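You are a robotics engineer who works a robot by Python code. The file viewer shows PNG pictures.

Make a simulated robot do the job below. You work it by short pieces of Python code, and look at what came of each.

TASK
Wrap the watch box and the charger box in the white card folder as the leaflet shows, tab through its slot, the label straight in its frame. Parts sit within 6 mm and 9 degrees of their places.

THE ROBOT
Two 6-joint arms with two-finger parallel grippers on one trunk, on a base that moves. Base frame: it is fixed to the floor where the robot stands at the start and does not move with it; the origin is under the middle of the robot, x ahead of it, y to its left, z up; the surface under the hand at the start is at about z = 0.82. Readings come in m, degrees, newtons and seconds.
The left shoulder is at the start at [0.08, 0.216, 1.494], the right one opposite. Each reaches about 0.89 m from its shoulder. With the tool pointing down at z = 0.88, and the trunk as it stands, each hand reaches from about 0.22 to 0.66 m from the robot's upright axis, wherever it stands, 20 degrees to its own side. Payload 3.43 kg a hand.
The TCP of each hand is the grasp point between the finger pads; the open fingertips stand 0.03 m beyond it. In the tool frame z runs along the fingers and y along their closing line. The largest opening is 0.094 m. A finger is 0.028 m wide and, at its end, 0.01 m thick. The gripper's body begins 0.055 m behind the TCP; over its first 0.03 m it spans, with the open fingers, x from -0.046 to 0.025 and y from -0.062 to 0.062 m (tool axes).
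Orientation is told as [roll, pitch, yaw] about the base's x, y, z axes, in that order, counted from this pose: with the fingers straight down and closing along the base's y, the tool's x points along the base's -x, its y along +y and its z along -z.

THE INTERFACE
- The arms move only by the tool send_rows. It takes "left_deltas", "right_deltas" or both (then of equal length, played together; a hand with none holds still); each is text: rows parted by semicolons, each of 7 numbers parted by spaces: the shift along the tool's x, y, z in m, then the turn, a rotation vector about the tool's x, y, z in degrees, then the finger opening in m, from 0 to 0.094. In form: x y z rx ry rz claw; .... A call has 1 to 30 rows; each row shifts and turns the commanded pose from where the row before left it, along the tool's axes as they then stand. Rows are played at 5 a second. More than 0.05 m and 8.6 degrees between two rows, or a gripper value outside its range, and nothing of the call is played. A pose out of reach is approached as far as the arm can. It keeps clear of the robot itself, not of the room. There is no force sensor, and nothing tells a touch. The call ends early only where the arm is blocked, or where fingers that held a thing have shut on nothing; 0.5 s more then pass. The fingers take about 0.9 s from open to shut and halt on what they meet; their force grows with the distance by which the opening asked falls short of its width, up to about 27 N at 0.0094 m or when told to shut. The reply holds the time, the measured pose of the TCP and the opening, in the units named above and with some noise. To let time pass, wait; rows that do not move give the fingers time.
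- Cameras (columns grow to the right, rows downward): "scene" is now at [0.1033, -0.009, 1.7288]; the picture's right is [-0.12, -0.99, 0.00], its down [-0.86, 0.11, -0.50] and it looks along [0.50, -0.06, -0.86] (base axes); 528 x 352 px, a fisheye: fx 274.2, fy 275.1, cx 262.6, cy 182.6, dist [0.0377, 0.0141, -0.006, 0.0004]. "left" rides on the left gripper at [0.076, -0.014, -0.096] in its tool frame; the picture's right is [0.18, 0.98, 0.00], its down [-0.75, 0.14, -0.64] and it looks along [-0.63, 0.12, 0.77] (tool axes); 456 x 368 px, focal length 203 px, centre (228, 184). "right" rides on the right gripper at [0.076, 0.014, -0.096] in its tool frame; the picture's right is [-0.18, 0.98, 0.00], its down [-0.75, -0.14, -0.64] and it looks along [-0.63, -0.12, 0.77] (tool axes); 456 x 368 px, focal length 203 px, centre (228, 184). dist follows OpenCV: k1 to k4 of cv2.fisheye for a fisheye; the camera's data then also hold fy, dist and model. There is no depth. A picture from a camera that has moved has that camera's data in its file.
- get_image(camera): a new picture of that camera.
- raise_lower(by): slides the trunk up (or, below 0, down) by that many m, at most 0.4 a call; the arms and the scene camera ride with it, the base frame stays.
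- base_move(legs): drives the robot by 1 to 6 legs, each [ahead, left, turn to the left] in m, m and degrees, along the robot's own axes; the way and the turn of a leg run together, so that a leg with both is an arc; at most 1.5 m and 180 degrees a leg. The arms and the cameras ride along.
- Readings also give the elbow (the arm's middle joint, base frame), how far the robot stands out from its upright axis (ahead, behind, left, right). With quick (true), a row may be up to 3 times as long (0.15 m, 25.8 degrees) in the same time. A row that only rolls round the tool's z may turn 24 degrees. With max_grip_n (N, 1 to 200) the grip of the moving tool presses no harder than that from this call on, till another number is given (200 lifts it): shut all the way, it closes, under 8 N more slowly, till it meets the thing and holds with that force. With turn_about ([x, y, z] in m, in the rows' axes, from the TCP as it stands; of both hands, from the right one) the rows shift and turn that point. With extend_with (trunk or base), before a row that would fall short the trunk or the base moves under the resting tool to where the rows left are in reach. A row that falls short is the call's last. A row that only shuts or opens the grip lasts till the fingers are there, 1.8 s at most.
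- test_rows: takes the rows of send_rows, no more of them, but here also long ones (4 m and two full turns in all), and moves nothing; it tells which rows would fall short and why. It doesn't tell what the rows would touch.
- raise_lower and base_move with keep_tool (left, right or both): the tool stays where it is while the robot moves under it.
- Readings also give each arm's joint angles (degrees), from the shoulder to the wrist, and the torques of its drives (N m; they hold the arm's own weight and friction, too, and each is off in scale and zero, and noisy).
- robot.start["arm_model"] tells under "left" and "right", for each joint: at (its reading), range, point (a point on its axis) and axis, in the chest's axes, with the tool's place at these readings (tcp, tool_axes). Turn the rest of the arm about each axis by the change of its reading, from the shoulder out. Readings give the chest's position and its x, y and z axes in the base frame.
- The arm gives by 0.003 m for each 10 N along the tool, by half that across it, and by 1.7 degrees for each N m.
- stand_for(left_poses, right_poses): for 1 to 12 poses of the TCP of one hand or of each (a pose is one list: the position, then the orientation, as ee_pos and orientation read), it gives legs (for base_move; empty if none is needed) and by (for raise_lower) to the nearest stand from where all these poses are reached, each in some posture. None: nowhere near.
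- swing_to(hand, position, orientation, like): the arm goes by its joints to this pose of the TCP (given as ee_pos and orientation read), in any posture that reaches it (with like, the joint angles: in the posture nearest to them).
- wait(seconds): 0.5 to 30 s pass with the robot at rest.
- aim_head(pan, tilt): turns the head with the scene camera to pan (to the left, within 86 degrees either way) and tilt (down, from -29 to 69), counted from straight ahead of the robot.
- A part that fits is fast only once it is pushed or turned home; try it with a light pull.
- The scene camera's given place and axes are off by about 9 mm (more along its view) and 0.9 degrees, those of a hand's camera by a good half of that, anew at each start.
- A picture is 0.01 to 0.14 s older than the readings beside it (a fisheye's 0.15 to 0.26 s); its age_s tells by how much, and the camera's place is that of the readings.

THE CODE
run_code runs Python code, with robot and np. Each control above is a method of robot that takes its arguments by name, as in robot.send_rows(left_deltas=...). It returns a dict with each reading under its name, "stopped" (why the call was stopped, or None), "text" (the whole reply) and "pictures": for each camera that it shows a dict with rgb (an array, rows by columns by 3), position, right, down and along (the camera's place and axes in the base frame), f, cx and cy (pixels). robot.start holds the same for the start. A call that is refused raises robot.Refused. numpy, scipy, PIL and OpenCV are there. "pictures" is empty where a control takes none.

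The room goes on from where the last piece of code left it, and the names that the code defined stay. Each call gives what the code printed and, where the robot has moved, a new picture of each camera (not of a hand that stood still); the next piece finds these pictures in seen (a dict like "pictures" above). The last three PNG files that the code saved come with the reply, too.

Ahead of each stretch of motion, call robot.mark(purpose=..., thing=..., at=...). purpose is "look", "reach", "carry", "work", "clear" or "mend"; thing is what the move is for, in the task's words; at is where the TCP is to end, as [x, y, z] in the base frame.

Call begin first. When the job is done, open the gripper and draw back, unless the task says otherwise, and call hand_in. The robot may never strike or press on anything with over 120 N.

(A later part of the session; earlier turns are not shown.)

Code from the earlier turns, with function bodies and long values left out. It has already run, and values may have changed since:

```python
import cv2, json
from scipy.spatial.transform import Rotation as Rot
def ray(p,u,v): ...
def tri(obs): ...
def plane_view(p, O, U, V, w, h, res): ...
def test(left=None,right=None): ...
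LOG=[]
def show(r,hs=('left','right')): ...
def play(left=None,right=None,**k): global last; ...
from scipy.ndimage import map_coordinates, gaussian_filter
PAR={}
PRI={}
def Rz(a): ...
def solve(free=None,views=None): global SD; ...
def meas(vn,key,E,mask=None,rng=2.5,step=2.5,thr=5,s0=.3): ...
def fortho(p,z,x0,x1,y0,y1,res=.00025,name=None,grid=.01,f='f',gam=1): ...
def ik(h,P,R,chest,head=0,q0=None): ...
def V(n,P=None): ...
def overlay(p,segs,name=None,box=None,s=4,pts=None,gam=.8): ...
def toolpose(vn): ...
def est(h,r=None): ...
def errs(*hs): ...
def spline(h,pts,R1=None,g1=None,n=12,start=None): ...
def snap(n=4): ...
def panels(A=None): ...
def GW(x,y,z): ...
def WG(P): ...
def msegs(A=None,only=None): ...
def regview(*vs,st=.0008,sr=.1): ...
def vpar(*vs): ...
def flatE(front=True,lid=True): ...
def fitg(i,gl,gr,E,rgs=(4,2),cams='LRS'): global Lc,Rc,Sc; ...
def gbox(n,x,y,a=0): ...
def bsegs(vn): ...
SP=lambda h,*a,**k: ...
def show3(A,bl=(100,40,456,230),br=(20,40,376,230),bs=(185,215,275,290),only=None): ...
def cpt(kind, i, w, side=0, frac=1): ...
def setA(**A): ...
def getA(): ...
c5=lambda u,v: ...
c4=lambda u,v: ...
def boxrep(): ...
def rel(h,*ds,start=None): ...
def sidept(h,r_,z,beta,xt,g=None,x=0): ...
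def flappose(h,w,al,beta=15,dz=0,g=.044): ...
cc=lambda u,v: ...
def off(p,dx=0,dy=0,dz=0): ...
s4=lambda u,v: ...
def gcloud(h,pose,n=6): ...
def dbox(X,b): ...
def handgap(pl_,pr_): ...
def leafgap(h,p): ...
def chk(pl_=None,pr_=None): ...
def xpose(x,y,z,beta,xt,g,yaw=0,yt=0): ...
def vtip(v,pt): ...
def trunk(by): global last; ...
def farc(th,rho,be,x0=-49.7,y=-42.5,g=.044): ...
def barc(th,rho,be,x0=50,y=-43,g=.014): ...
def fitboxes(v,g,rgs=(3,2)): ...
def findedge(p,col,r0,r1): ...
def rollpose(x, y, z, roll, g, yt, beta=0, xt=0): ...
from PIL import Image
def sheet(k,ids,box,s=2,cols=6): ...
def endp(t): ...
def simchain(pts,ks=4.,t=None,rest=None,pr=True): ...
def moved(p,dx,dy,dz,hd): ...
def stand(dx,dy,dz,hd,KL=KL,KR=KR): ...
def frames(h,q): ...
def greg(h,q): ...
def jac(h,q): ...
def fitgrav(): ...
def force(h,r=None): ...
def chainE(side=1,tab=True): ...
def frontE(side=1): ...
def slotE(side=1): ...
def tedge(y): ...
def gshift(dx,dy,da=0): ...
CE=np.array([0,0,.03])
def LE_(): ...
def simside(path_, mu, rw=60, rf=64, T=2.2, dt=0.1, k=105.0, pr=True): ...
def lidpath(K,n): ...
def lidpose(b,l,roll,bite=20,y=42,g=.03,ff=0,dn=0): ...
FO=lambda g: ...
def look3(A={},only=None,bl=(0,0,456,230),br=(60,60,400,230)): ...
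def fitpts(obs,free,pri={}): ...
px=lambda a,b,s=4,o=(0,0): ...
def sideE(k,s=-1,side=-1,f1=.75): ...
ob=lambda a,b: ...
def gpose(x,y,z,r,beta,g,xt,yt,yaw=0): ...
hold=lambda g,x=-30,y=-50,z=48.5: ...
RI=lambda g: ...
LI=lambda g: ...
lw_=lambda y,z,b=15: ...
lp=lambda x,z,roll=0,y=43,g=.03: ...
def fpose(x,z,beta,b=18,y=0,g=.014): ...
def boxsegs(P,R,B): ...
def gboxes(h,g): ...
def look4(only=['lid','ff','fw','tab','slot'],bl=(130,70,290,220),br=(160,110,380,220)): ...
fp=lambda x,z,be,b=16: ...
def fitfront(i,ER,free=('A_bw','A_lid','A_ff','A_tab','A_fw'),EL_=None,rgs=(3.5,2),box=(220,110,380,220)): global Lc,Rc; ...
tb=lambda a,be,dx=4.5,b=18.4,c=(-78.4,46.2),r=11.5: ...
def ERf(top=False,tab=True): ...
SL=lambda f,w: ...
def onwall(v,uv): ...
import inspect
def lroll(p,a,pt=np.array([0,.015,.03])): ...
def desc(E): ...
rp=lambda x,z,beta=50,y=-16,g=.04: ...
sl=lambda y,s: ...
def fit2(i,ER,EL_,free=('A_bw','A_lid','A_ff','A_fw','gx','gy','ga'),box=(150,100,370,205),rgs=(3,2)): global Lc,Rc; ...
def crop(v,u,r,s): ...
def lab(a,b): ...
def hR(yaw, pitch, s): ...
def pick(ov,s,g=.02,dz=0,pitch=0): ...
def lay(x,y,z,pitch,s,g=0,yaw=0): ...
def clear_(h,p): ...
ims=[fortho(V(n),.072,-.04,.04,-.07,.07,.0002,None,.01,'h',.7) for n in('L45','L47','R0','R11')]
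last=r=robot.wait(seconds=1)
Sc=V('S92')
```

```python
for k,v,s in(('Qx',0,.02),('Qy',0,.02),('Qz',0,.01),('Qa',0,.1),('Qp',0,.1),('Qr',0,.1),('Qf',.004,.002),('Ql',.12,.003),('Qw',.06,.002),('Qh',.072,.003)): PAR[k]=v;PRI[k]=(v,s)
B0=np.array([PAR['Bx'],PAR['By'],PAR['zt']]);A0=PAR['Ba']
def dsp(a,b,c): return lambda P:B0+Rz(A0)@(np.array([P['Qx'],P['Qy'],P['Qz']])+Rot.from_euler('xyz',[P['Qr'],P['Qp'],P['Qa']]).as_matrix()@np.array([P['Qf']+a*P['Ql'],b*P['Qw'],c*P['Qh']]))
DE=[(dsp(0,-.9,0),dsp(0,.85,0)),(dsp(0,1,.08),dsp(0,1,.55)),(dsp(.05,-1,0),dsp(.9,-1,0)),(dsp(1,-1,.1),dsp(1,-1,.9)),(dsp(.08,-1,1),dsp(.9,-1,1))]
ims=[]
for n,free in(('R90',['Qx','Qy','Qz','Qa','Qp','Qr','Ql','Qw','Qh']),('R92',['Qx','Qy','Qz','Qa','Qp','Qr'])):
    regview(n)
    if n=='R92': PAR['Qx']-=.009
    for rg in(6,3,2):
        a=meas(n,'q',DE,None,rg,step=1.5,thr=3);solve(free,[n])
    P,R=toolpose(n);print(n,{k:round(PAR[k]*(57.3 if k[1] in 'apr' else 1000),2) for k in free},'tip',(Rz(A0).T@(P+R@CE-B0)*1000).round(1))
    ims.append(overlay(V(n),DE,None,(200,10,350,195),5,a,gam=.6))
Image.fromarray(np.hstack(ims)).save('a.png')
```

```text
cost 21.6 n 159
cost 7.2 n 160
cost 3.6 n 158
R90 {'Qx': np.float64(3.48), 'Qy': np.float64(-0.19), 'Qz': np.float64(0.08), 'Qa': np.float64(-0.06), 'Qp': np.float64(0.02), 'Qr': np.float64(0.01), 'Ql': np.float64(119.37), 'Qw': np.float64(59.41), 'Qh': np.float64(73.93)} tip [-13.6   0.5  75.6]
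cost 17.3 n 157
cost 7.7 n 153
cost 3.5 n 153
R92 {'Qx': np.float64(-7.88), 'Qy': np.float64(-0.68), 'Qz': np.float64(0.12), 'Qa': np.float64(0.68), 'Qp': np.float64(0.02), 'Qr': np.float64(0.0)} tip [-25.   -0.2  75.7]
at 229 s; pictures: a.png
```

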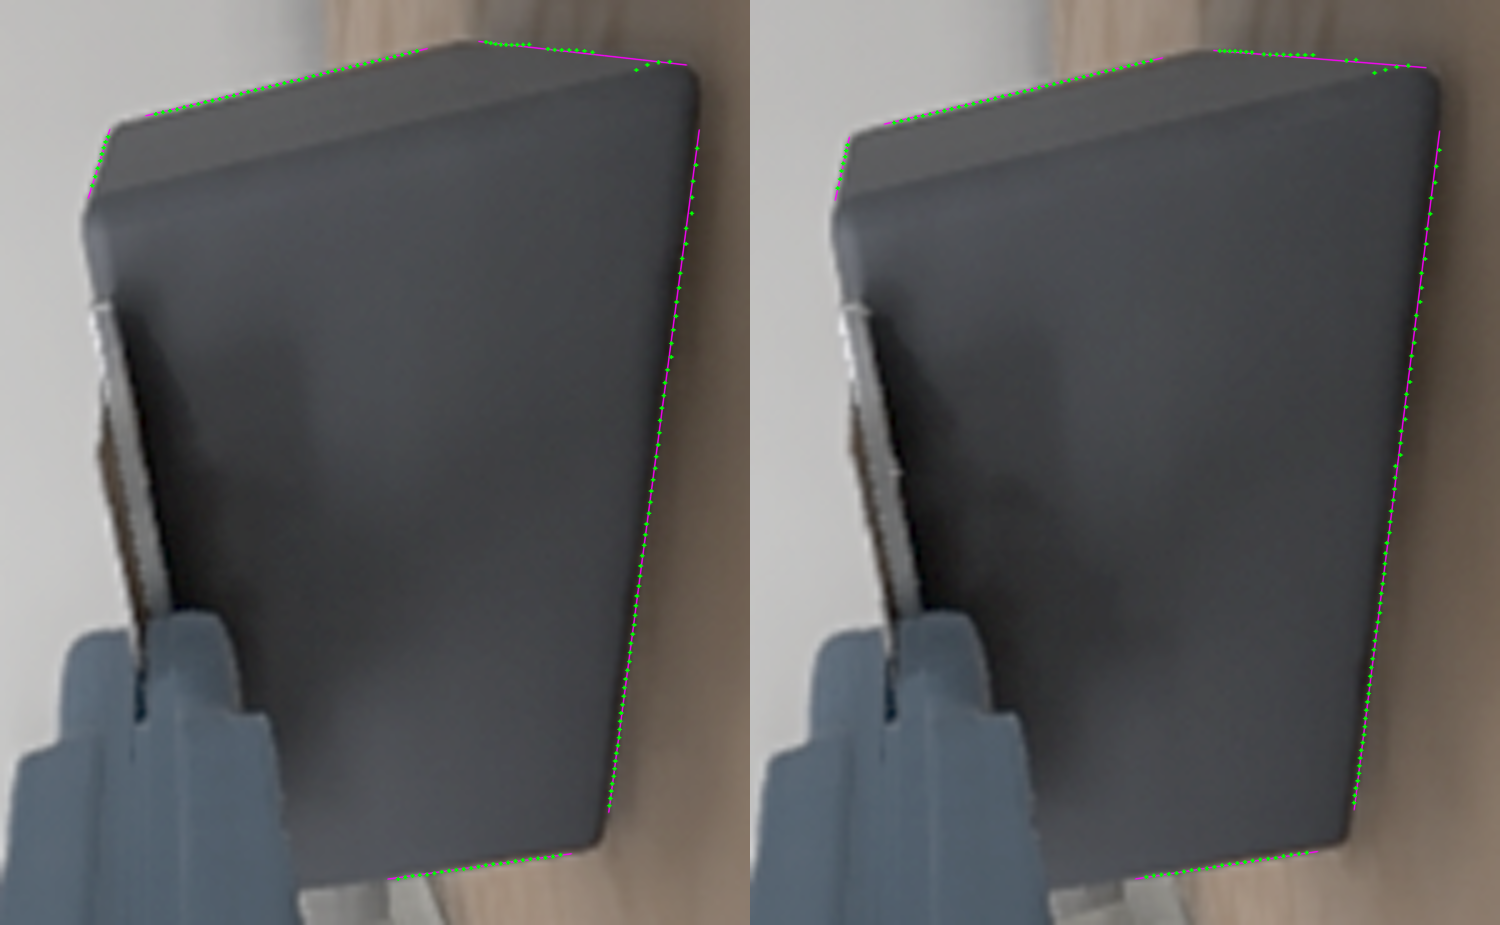

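```python
pr_=rel('right',(1.5,0,1.2),(1.5,0,1.6),(.5,0,1.6),(0,0,1.6))
robot.mark(purpose='work',thing='label',at=pr_[-1][0].tolist())
r=play(None,pr_);print(force('right'))
Lc,Rc,Sc=snap()
def fitd(n,free=['Qx','Qy','Qz','Qa','Qp','Qr']):
    regview(n)
    for rg in(6,3,2):
        a=meas(n,'q',DE,None,rg,step=1.5,thr=3);solve(free,[n])
    P,R=toolpose(n);print(n,{k:round(float(PAR[k])*(57.3 if k[1] in 'apr' else 1000),2) for k in free},'tip',(Rz(A0).T@(P+R@CE-B0)*1000).round(1))
    overlay(V(n),DE,'a.png',(180,10,380,195),5,a,gam=.6)
fitd('R93')
```

```text
right [ 0.6561 -0.0879  0.8998] [-88.6  -0.1  99.5] gap 0.0003 | err mm [ 3.4  0.9 -9.7] deg [-0.13  1.4   0.25]
   q [  -0.9    9.8    0.    90.9   36.8  -14.9 -126.1] tq [ 0.56 20.97 -0.91 15.24  0.69  3.81  0.03]
t 230.3 stopped None chest [-0.0413  0.09    1.2349]
[ 1.5 -4.8 11.5]
views 93
cost 72.5 n 138
cost 38.6 n 150
cost 35.7 n 149
R93 {'Qx': -5.47, 'Qy': 1.26, 'Qz': -1.37, 'Qa': -0.65, 'Qp': -2.19, 'Qr': -1.06} tip [-22.7   0.2  80.2]
at 230 s; pictures: scene, right, a.png
```

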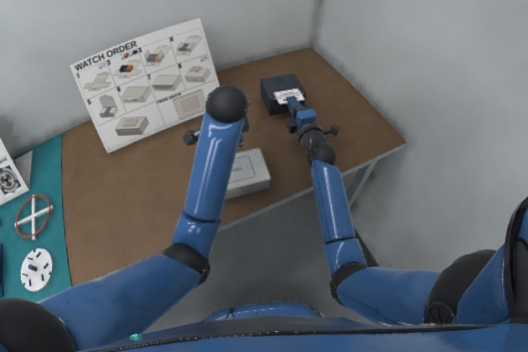

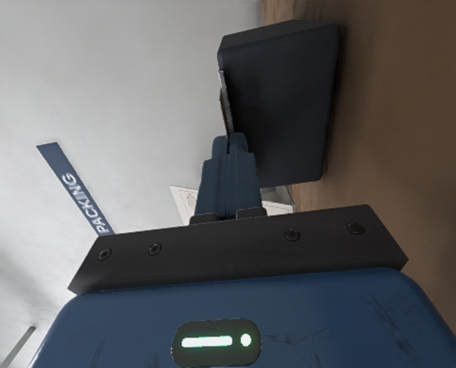

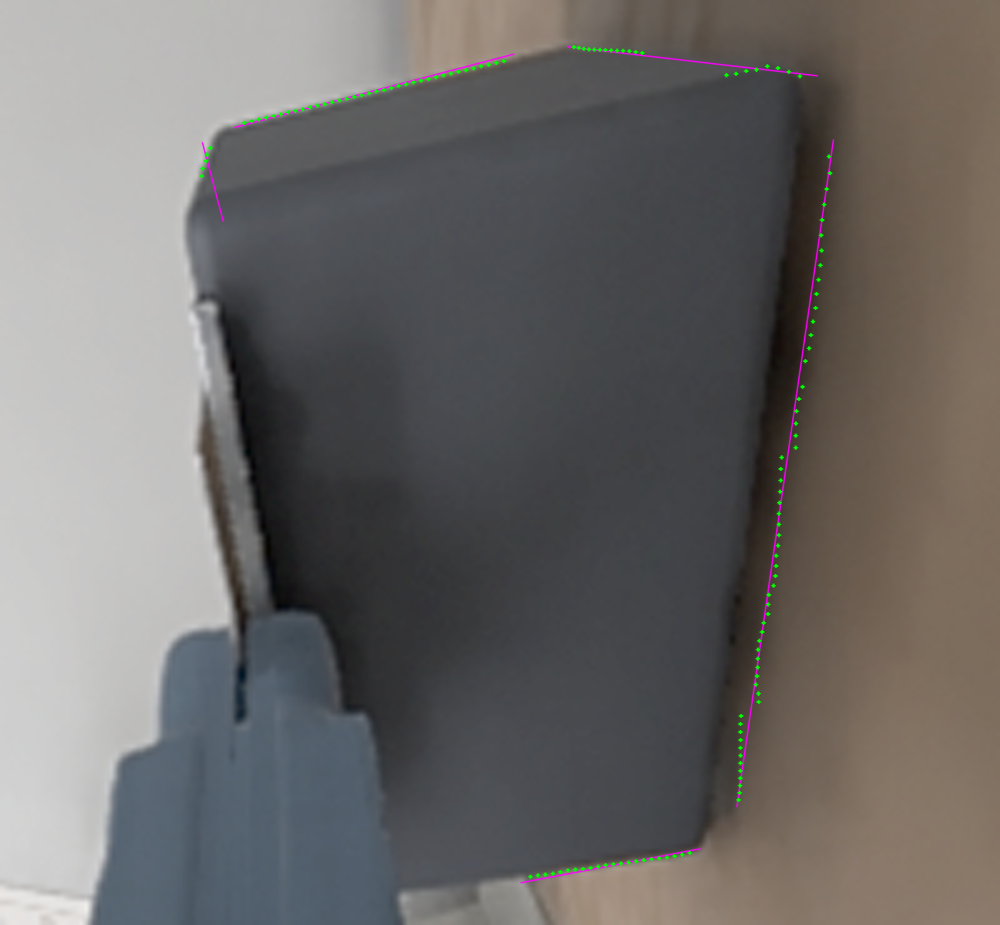

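```python
PAR.update(Qx=-.0056,Qy=0,Qz=0,Qa=0,Qp=0,Qr=0)
DW=lambda x,y,z:B0+Rz(A0)@np.array([x-9,y,z])/1000   # label-centred dispenser frame, as it stands now
def dpose(x,y,z,roll,beta,g=0.):
    R=rollpose(0,0,0,roll,g,0,beta)[1];return (DW(x,y,z)-R@[.014,-.01-g/2,.03],R,g)
Ra=(est('right')[0],est('right')[1],0);ch=np.array(last['chest position'])
def labgap(p):
    X=(gcloud('left',p)-DW(0,0,0))@Rz(A0);return round(1000*dbox(X,np.array([(-.06,.028),(-.04,.04),(.074,.105)])))
for x,y in((60,25),(60,40),(70,25)):
  for roll,beta in((35,20),(35,30),(40,25),(40,35),(45,25),(45,35),(30,40)):
    p=dpose(x,y,58,roll,beta);pa=dpose(x,y,74,roll,beta);print(x,y,roll,beta,*ik('left',p[0],p[1],ch),handgap(pa,off(Ra,0,0,25)),labgap(pa),leafgap('left',pa))
```

```text
60 25 35 20 [-27.5  65.4   0.   22.5  -3.3 -48.3 -58.8] 0.0 10 3 134
60 25 35 30 [-24.3  58.    0.   35.4  11.2 -49.8 -70.4] 0.0 20 4 111
60 25 40 25 [-26.7  55.7   0.   39.3   0.5 -49.  -63.9] 0.0 10 0 126
60 25 40 35 [-23.3  52.4   0.   43.5  16.4 -46.9 -76.8] 0.0 25 0 102
60 25 45 25 [-27.5  52.    0.   44.6  -3.  -46.5 -63.2] 0.0 8 -3 128
60 25 45 35 [-24.   49.1   0.   47.8  14.1 -43.8 -77.4] 0.0 25 -3 104
60 25 30 40 [-20.4  60.7   0.   28.1  29.9 -48.7 -83.7] 0.0 38 7 86
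60 40 35 20 [-26.4  60.1   0.   33.3  -2.2 -53.8 -60.5] 0.0 19 3 129
60 40 35 30 [-23.1  55.1   0.   41.3  11.7 -52.9 -71.1] 0.0 33 4 107
60 40 40 25 [-25.6  52.9   0.   44.8   1.5 -51.8 -65.3] 0.0 24 0 121
60 40 40 35 [-22.2  50.1   0.   47.9  17.  -49.3 -77.4] 0.0 40 3 98
60 40 45 25 [-26.3  49.5   0.   49.4  -1.7 -48.8 -64.8] 0.0 23 -3 124
60 40 45 35 [-22.8  47.    0.   51.9  14.9 -46.  -78.4] 0.0 36 0 101
60 40 30 40 [-19.2  57.3   0.   35.2  29.3 -52.4 -82.7] 0.0 51 8 82
70 25 35 20 [-26.9  70.    0.   12.5  -3.1 -42.1 -59.2] 4.26 11 12 126
70 25 35 30 [-23.8  62.1   0.   27.   12.4 -45.7 -72.2] 0.0 21 12 103
70 25 40 25 [-26.2  58.9   0.   32.9   1.  -45.8 -64.7] 0.0 10 7 118
70 25 40 35 [-22.8  55.2   0.   37.9  17.7 -44.4 -78.6] 0.0 26 7 94
70 25 45 25 [-26.9  54.5   0.   39.5  -2.5 -43.9 -63.8] 0.0 9 1 120
70 25 45 35 [-23.5  51.5   0.   43.1  15.3 -41.7 -79. ] 0.0 26 3 96
70 25 30 40 [-20.   68.2   0.   12.5  34.5 -41.6 -90.3] 1.65 38 16 78
at 230 s; pictures: none, as the robot has not moved
```

```python
Ld=dpose(68,33,80,35,38)
pl_=spline('left',[np.array([.60,.08,.95]),dpose(55,50,100,35,38)[0],Ld[0]],Ld[1],0.,n=12)
pr_=rel('right',(0,0,-1.5),(0,0,-2),(0,0,-2),(.5,0,-2),(.5,0,-1.5),(0,0,-1))
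print([handgap(p,Ra) for p in pl_],[labgap(p) for p in pl_],[leafgap('left',p) for p in pl_],[clear_('left',p) for p in pl_]);test(pl_+[off(Ld,0,0,-26)])
robot.mark(purpose='reach',thing='label dispenser',at=Ld[0].tolist())
r=play(pl_,pr_);print(force('left'),force('right'))
Lc,Rc,Sc=snap();fitd('R94')
P,R,_=est('left');print('left tip',(Rz(A0).T@(P+R@[.014,-.01,.03]-DW(0,0,0))*1000).round(1));overlay(Lc,[],'b.png',None,3);
```

```text
[129, 127, 123, 116, 105, 101, 81, 69, 65, 64, 61, 55] [162, 151, 137, 120, 100, 75, 50, 29, 17, 19, 15, 14] [207, 198, 187, 175, 160, 148, 144, 146, 131, 114, 99, 87] [(37, 81), (48, 84), (64, 89), (86, 94), (102, 101), (115, 108), (131, 115), (143, 114), (149, 107), (152, 98), (151, 89), (149, 80)]
every row is in reach
left [ 0.7505 -0.0337  0.932 ] [  41.6  -30.1 -105.6] gap 0.0 | err mm [ 0.5 -1.7 -0.6] deg [ 0.18 -0.03 -0.24]
   q [-20.5  56.8   0.   39.3  23.7 -51.4 -80.5] tq [ 0.49 23.6   0.2   8.5   0.22  0.87 -0.01]
right [ 0.6544 -0.088   0.8975] [-89.5  -0.1  99.4] gap 0.0003 | err mm [ 0.7  0.6 -2. ] deg [0.02 0.51 0.15]
   q [  -0.8    9.7    0.    89.9   41.8  -13.4 -131. ] tq [ 1.88 21.25 -0.71 13.38  0.46  3.47 -0.02]
t 233.3 stopped None chest [-0.0437  0.0899  1.2354]
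[-1.8  1.9  1.1] [ 9.6 -7.2  7.6]
views 94
cost 78.6 n 158
cost 20.3 n 146
cost 20.6 n 151
R94 {'Qx': -7.24, 'Qy': 0.07, 'Qz': 2.73, 'Qa': 0.1, 'Qp': 1.97, 'Qr': -1.19} tip [-23.7  -0.   77.3]
left tip [67.6 31.9 79. ]
at 233 s; pictures: scene, left, a.png, b.png
```

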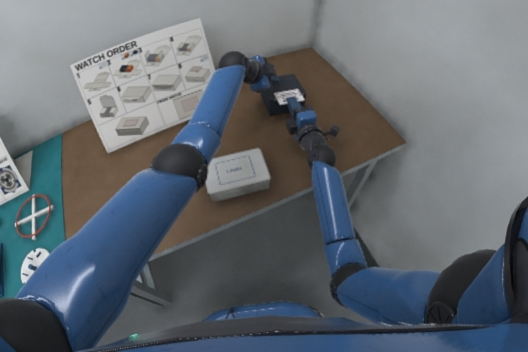

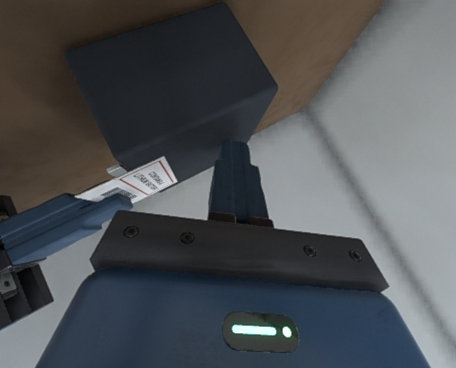

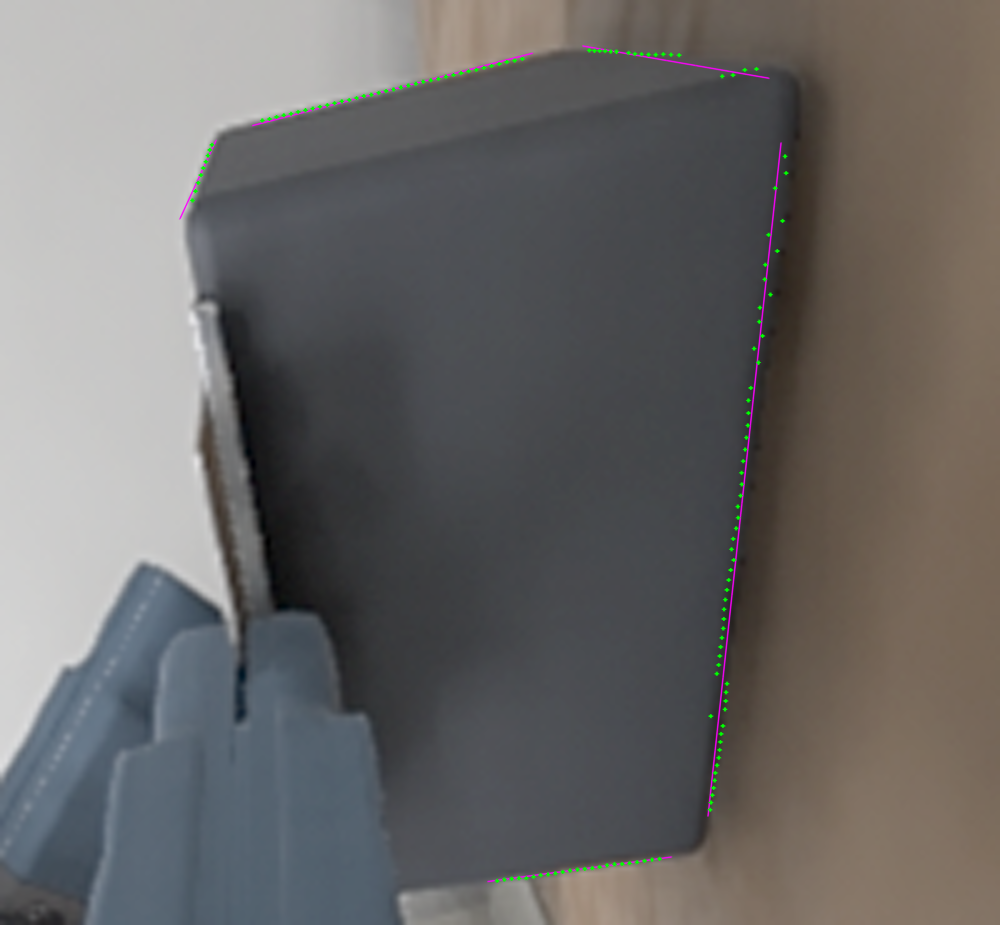

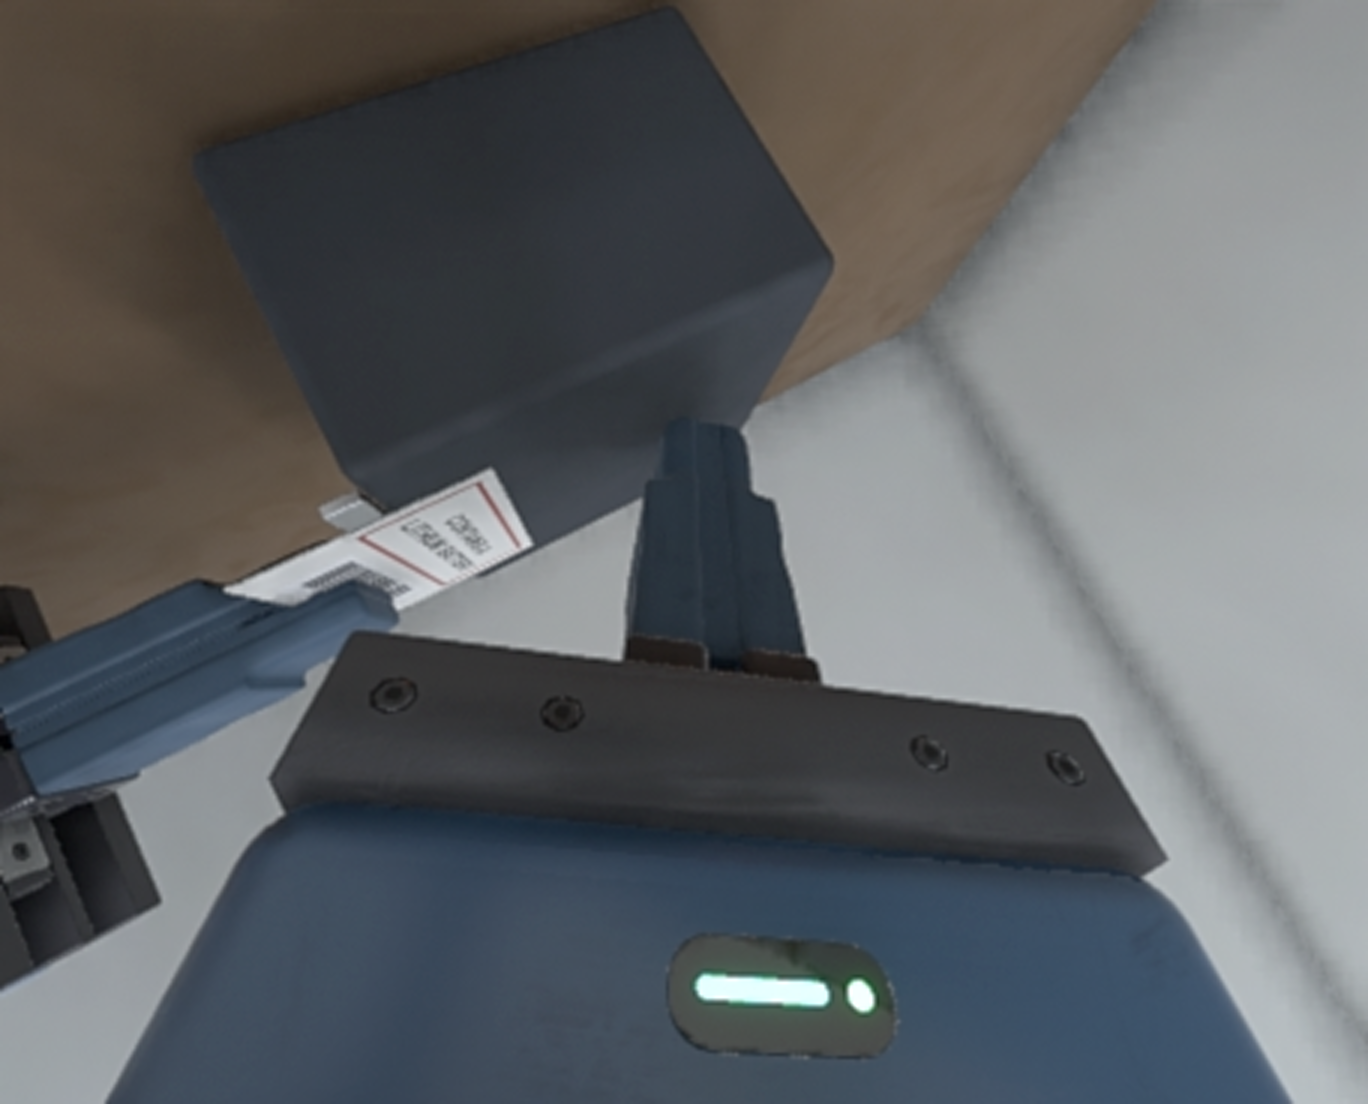

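```python
overlay(Lc,[],'b.png',(55,135,195,225),10,gam=.6);
```

```text
at 233 s; pictures: b.png
```

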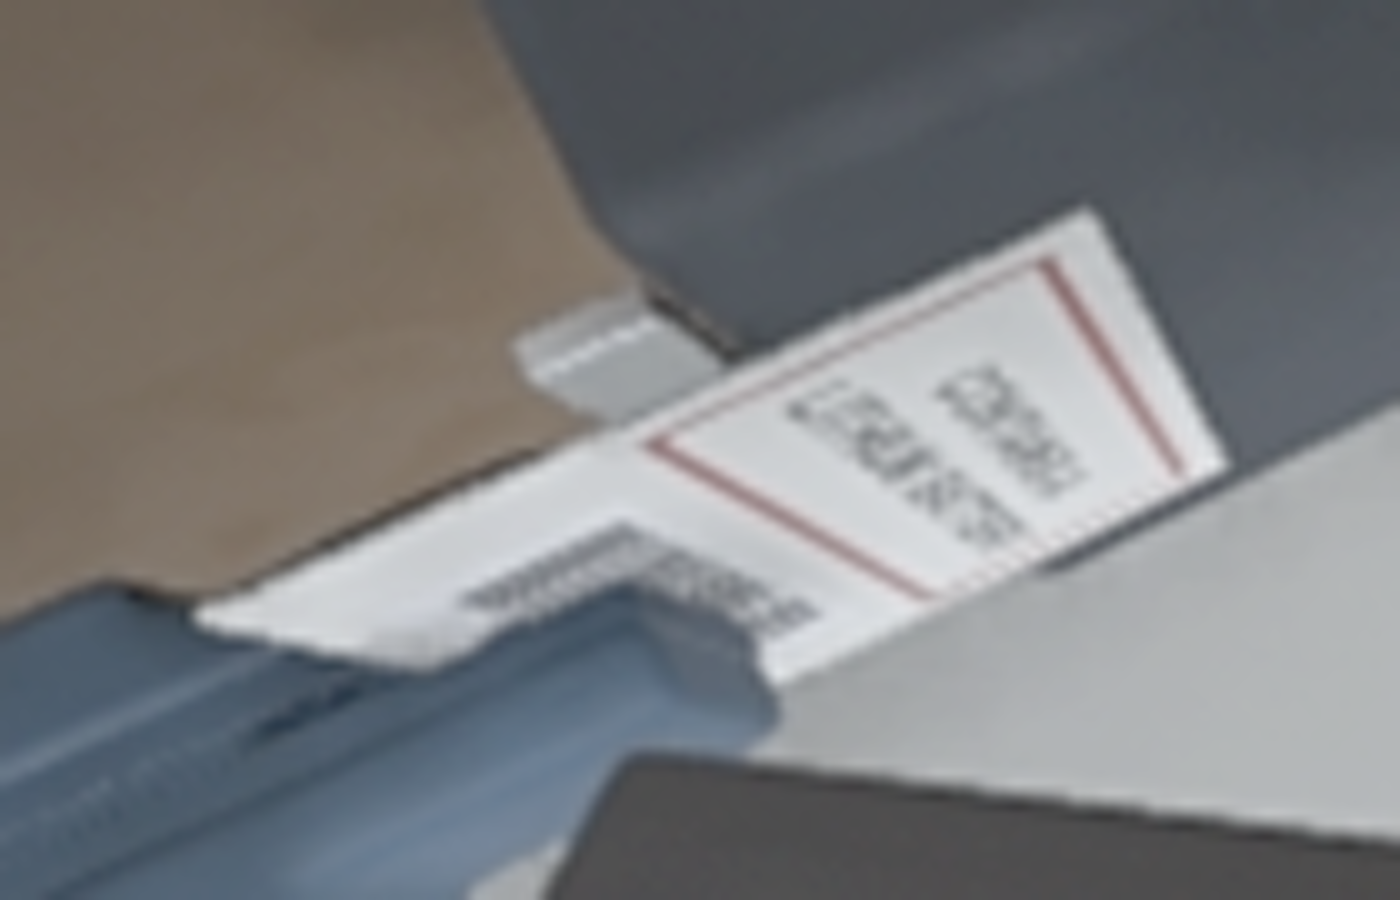

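```python
pl_=rel('left',(0,0,-3.5),(0,0,-3.5),(.5,0,-4),(1,0,-4),(1,0,-4),(.5,0,-3))
robot.mark(purpose='work',thing='label dispenser',at=pl_[1][0].tolist())
r=play(pl_,None);show(r,['right']);print(force('left'),force('right'))
Lc,Rc,Sc=snap();PAR.update(Qy=0,Qz=0,Qa=0,Qp=0,Qr=0);fitd('R95',['Qx','Qy','Qa'])
P,R,_=est('left');print('left tip',(Rz(A0).T@(P+R@[.014,-.01,.03]-DW(0,0,0))*1000).round(1));overlay(Lc,[],'b.png',(55,115,275,235),6,gam=.6);
```

```text
left [ 0.7501 -0.0318  0.9258] [  42.3  -30.9 -105.9] gap 0.0 | err mm [-2.9 -0.3 15.2] deg [-0.75 -0.4  -0.19]
   q [-20.2  58.    0.   35.2  25.9 -48.4 -82.6] tq [ 5.12  8.98  0.35 -1.31 -2.3   0.49 -0.17]
t 235.0 stopped None chest [-0.0477  0.0917  1.2349]
right [ 0.6544 -0.0879  0.8977] [-89.2   0.   99.4] gap 0.0003 | err mm [ 0.7  0.7 -1.8] deg [-0.13  0.79  0.15]
   q [  -0.8   10.2    0.    89.    41.2  -13.3 -130.5] tq [ 1.86 21.27 -0.57 16.13  0.75  3.97 -0.02]
t 235.0 stopped None chest [-0.0477  0.0917  1.2349]
[ 17.3  -5.1 -25.3] [-0.4 -5.6 12.2]
views 95
cost 82.1 n 156
cost 47.6 n 145
cost 38.6 n 131
R95 {'Qx': -5.88, 'Qy': -0.4, 'Qa': 0.24} tip [-23.4  -0.7  76.1]
left tip [68.5 32.1 74. ]
at 235 s; pictures: scene, left, a.png, b.png
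```

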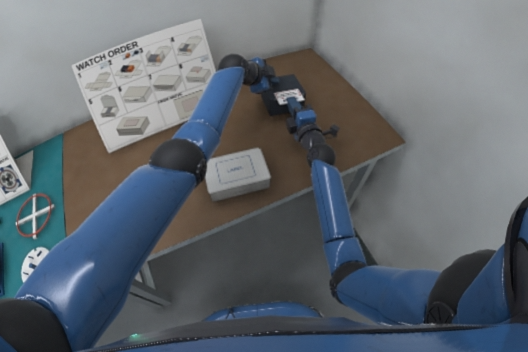

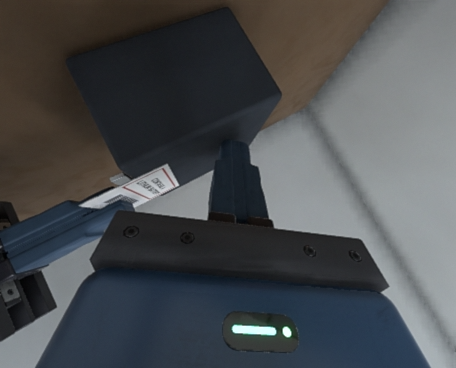

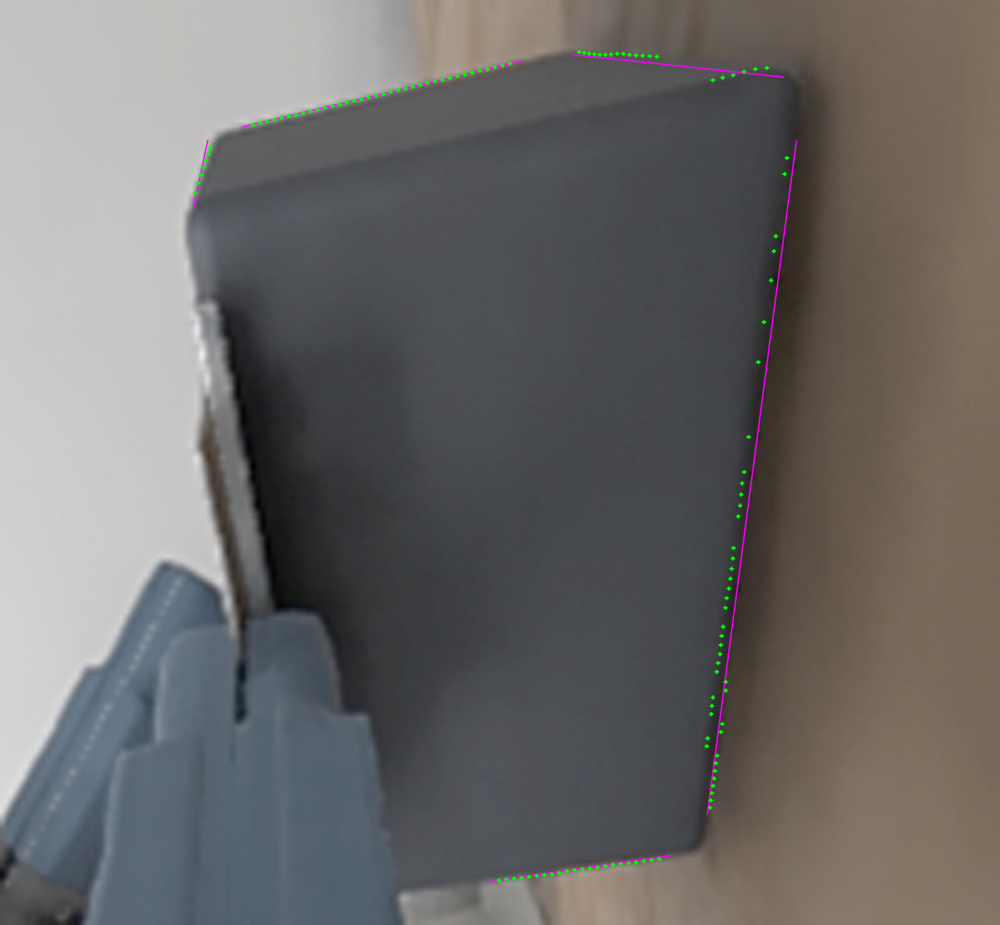

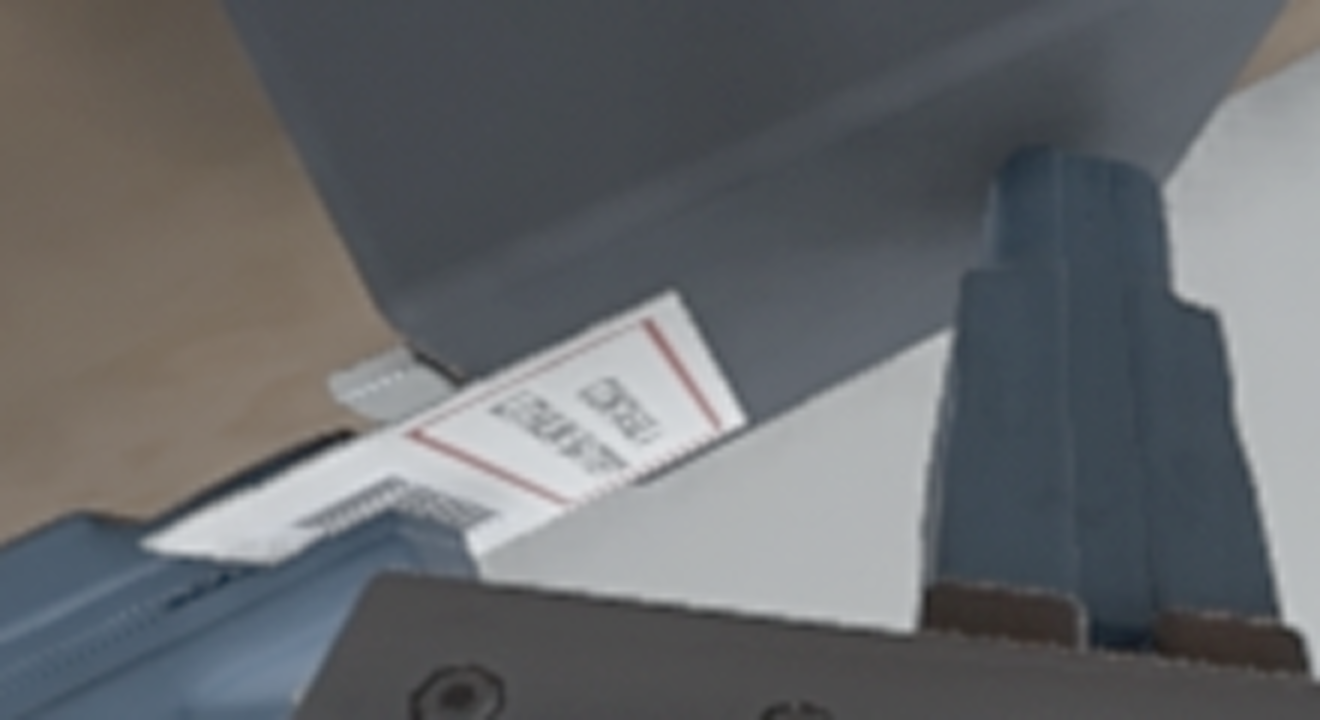

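```python
pr_=rel('right',(-1.5,0,.5),(-2,0,.6),(-2,0,.6),(-2,0,.6),(-1.5,0,.5))
robot.mark(purpose='work',thing='label',at=pr_[-1][0].tolist())
r=play(None,pr_);print(force('left'),force('right'))
Lc,Rc,Sc=snap()
overlay(Rc,[],'a.png',(180,10,380,195),5,gam=.6);overlay(Lc,[],'b.png',(35,115,275,245),6,gam=.6);
```

```text
right [ 0.6541 -0.0883  0.8965] [-88.5   0.   99.3] gap 0.0002 | err mm [ 9.3  1.7 -5.8] deg [-0.24  1.48  0.05]
   q [  -0.8    9.8    0.    90.    37.5  -14.2 -126.8] tq [ 3.18 19.31 -0.34 20.87  0.94  5.51 -0.03]
t 236.2 stopped None chest [-0.0455  0.0924  1.2351]
[ 26.8  -7.5 -28.4] [-22.4  -6.   20.7]
views 96
at 236 s; pictures: scene, a.png, b.png
```

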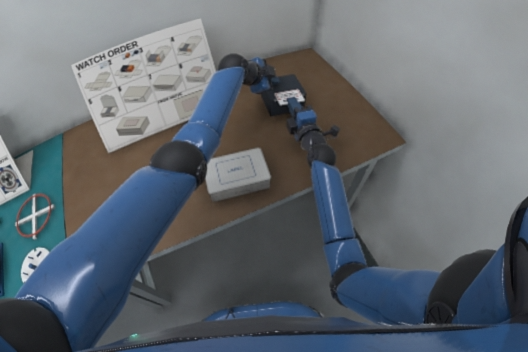

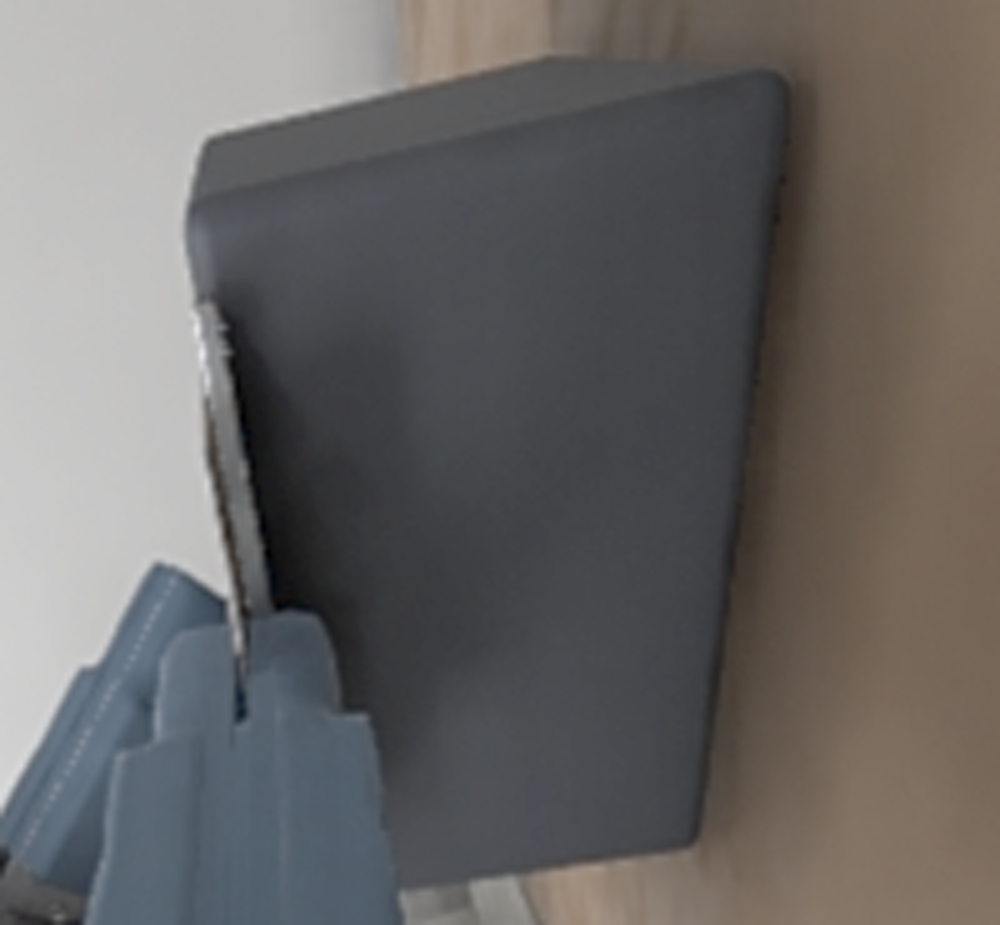

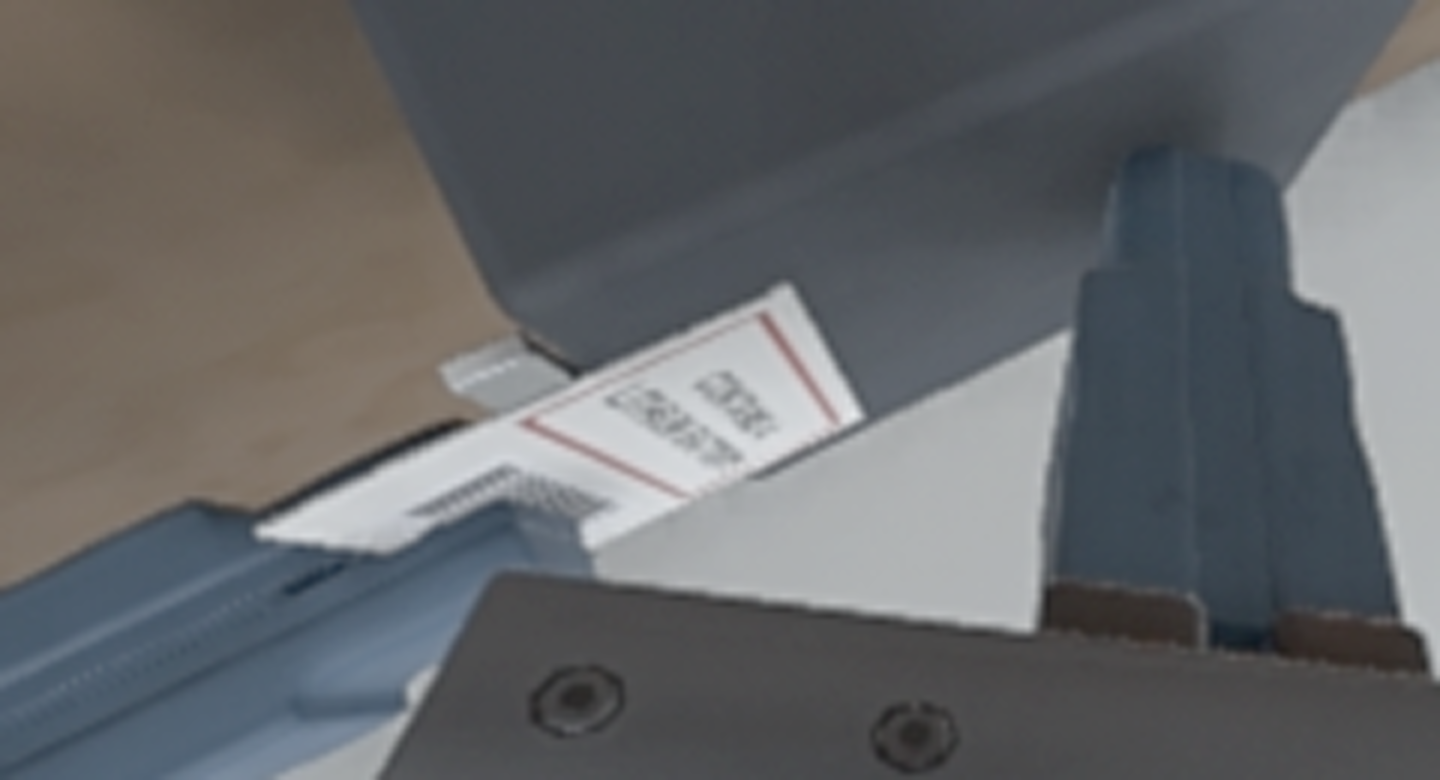

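```python
pr_=rel('right',(0,0,-2),(0,0,-3),(0.3,0,-3),(0.3,0,-2.5),(0.4,0,-2))
robot.mark(purpose='work',thing='label',at=pr_[-1][0].tolist())
r=play(None,pr_);print(force('left'),force('right'))
Lc,Rc,Sc=snap()
overlay(Rc,[],'a.png',(180,10,380,195),5,gam=.6);overlay(Lc,[],'b.png',(35,115,275,245),6,gam=.6);
```

```text
right [ 0.6526 -0.0885  0.8946] [-90.3   0.   98.9] gap 0.0002 | err mm [6.8 1.3 4.8] deg [ 0.05 -0.3  -0.35]
   q [  -0.9    9.8    0.    88.4   46.2  -11.5 -135.5] tq [ 1.02  8.42 -0.92 10.76  0.4   1.8  -0.08]
t 237.6 stopped None chest [-0.0473  0.0918  1.2351]
[ 22.   -7.1 -25.8] [-17.1  -2.9   1.8]
views 97
at 238 s; pictures: scene, a.png, b.png
```

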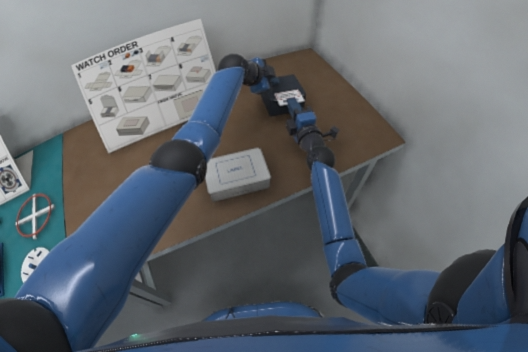

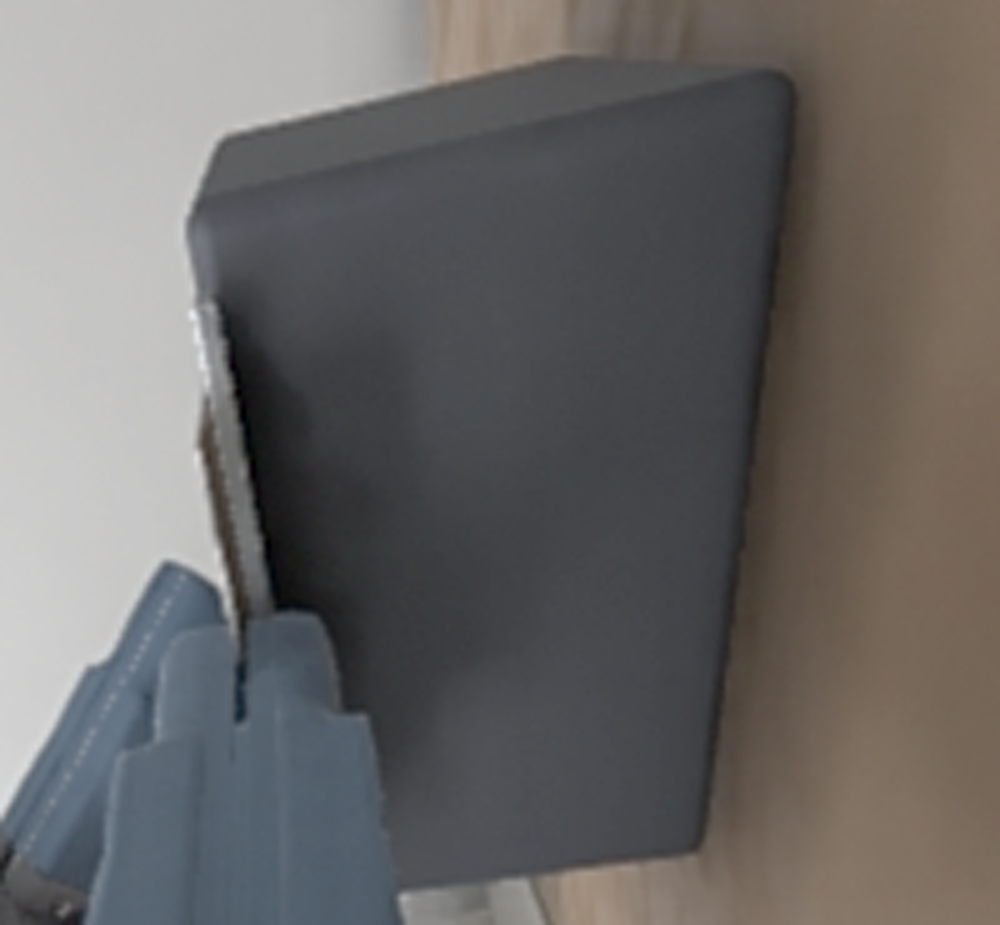

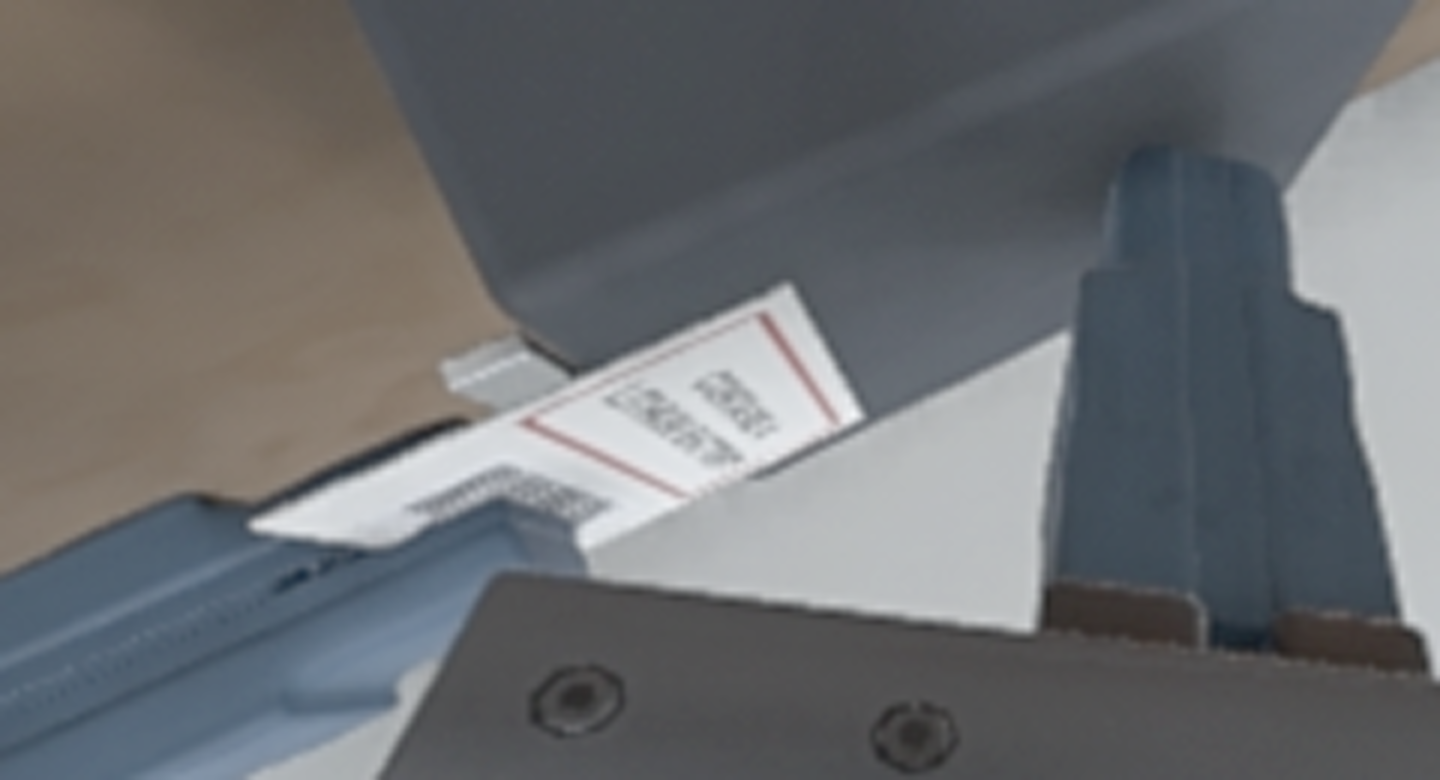

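```python
def edgeprof(n,a,b,N=40,rg=2.5):
    img=V(n)['rgb'].astype(float).mean(2);a,b=np.array(a),np.array(b);t=(b-a)/np.linalg.norm(b-a);nr=np.array([-t[1],t[0]]);out=[]
    for s in np.linspace(.04,.96,N):
        o=np.arange(-rg,rg+.01,.1);pr=sum(map_coordinates(img,(a+s*(b-a)+k*t+o[:,None]*nr)[:,::-1].T,order=3) for k in np.arange(-2,2.1,.5));g=np.abs(np.gradient(pr));i=g.argmax();w=np.clip(g-.6*g[i],0,None)*(abs(o-o[i])<1);out.append(w@o/w.sum())
    return np.array(out)
a,b=px(250,526,6,(35,115)),px(790,283,6,(35,115))
e6,e7=edgeprof('L96',a,b,24),edgeprof('L97',a,b,24)
for s,u,v in zip(np.linspace(.04,.96,24),e6,e7):
    uv=np.array(a)+s*(np.array(b)-a);d=ray(Lc,*uv);nn=Rz(A0)@[0,1,0];X=Lc['position']+d*((DW(0,40,0)-Lc['position'])@nn)/(d@nn);print((Rz(A0).T@(X-DW(0,0,0))*1000).round(1),round(u,2),round(v,2),round(u-v,2))
df=(V('L96')['rgb'].astype(float)-V('L97')['rgb'])[135:225,55:195]
Image.fromarray(cv2.resize(np.clip(128+2*df,0,255).astype(np.uint8),None,fx=9,fy=9,interpolation=cv2.INTER_CUBIC)).save('a.png')
```

```text
[-27.6  40.   76. ] 0.88 -0.52 1.4
[-25.6  40.   75.9] 0.62 -0.53 1.15
[-23.5  40.   75.9] 0.31 -0.56 0.87
[-21.4  40.   75.9] 0.33 -0.64 0.97
[-19.4  40.   75.9] 0.35 -0.34 0.69
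[-17.3  40.   75.9] 0.01 -0.14 0.15
[-15.1  40.   75.9] -0.04 -0.26 0.22
[-13.   40.   75.9] -0.0 -0.38 0.37
[-10.9  40.   75.9] -0.02 -0.41 0.39
[-8.7 40.  75.9] 0.17 0.04 0.14
[-6.5 40.  75.9] 0.48 0.32 0.15
[-4.3 40.  75.9] 0.7 0.46 0.23
[-2.1 40.  75.8] 0.7 0.55 0.15
[ 0.1 40.  75.8] 0.71 0.52 0.18
[ 2.4 40.  75.8] 0.49 0.25 0.24
[ 4.6 40.  75.8] 0.29 0.23 0.06
[ 6.9 40.  75.8] 0.27 0.14 0.14
[ 9.2 40.  75.8] 0.3 0.18 0.13
[11.5 40.  75.8] 0.3 0.23 0.07
[13.9 40.  75.8] 0.4 0.17 0.23
[16.2 40.  75.8] 0.31 0.2 0.12
[18.6 40.  75.8] 0.31 0.23 0.08
[21.  40.  75.7] 0.4 0.21 0.18
[23.4 40.  75.7] 0.18 0.23 -0.05
at 238 s; pictures: a.png
```

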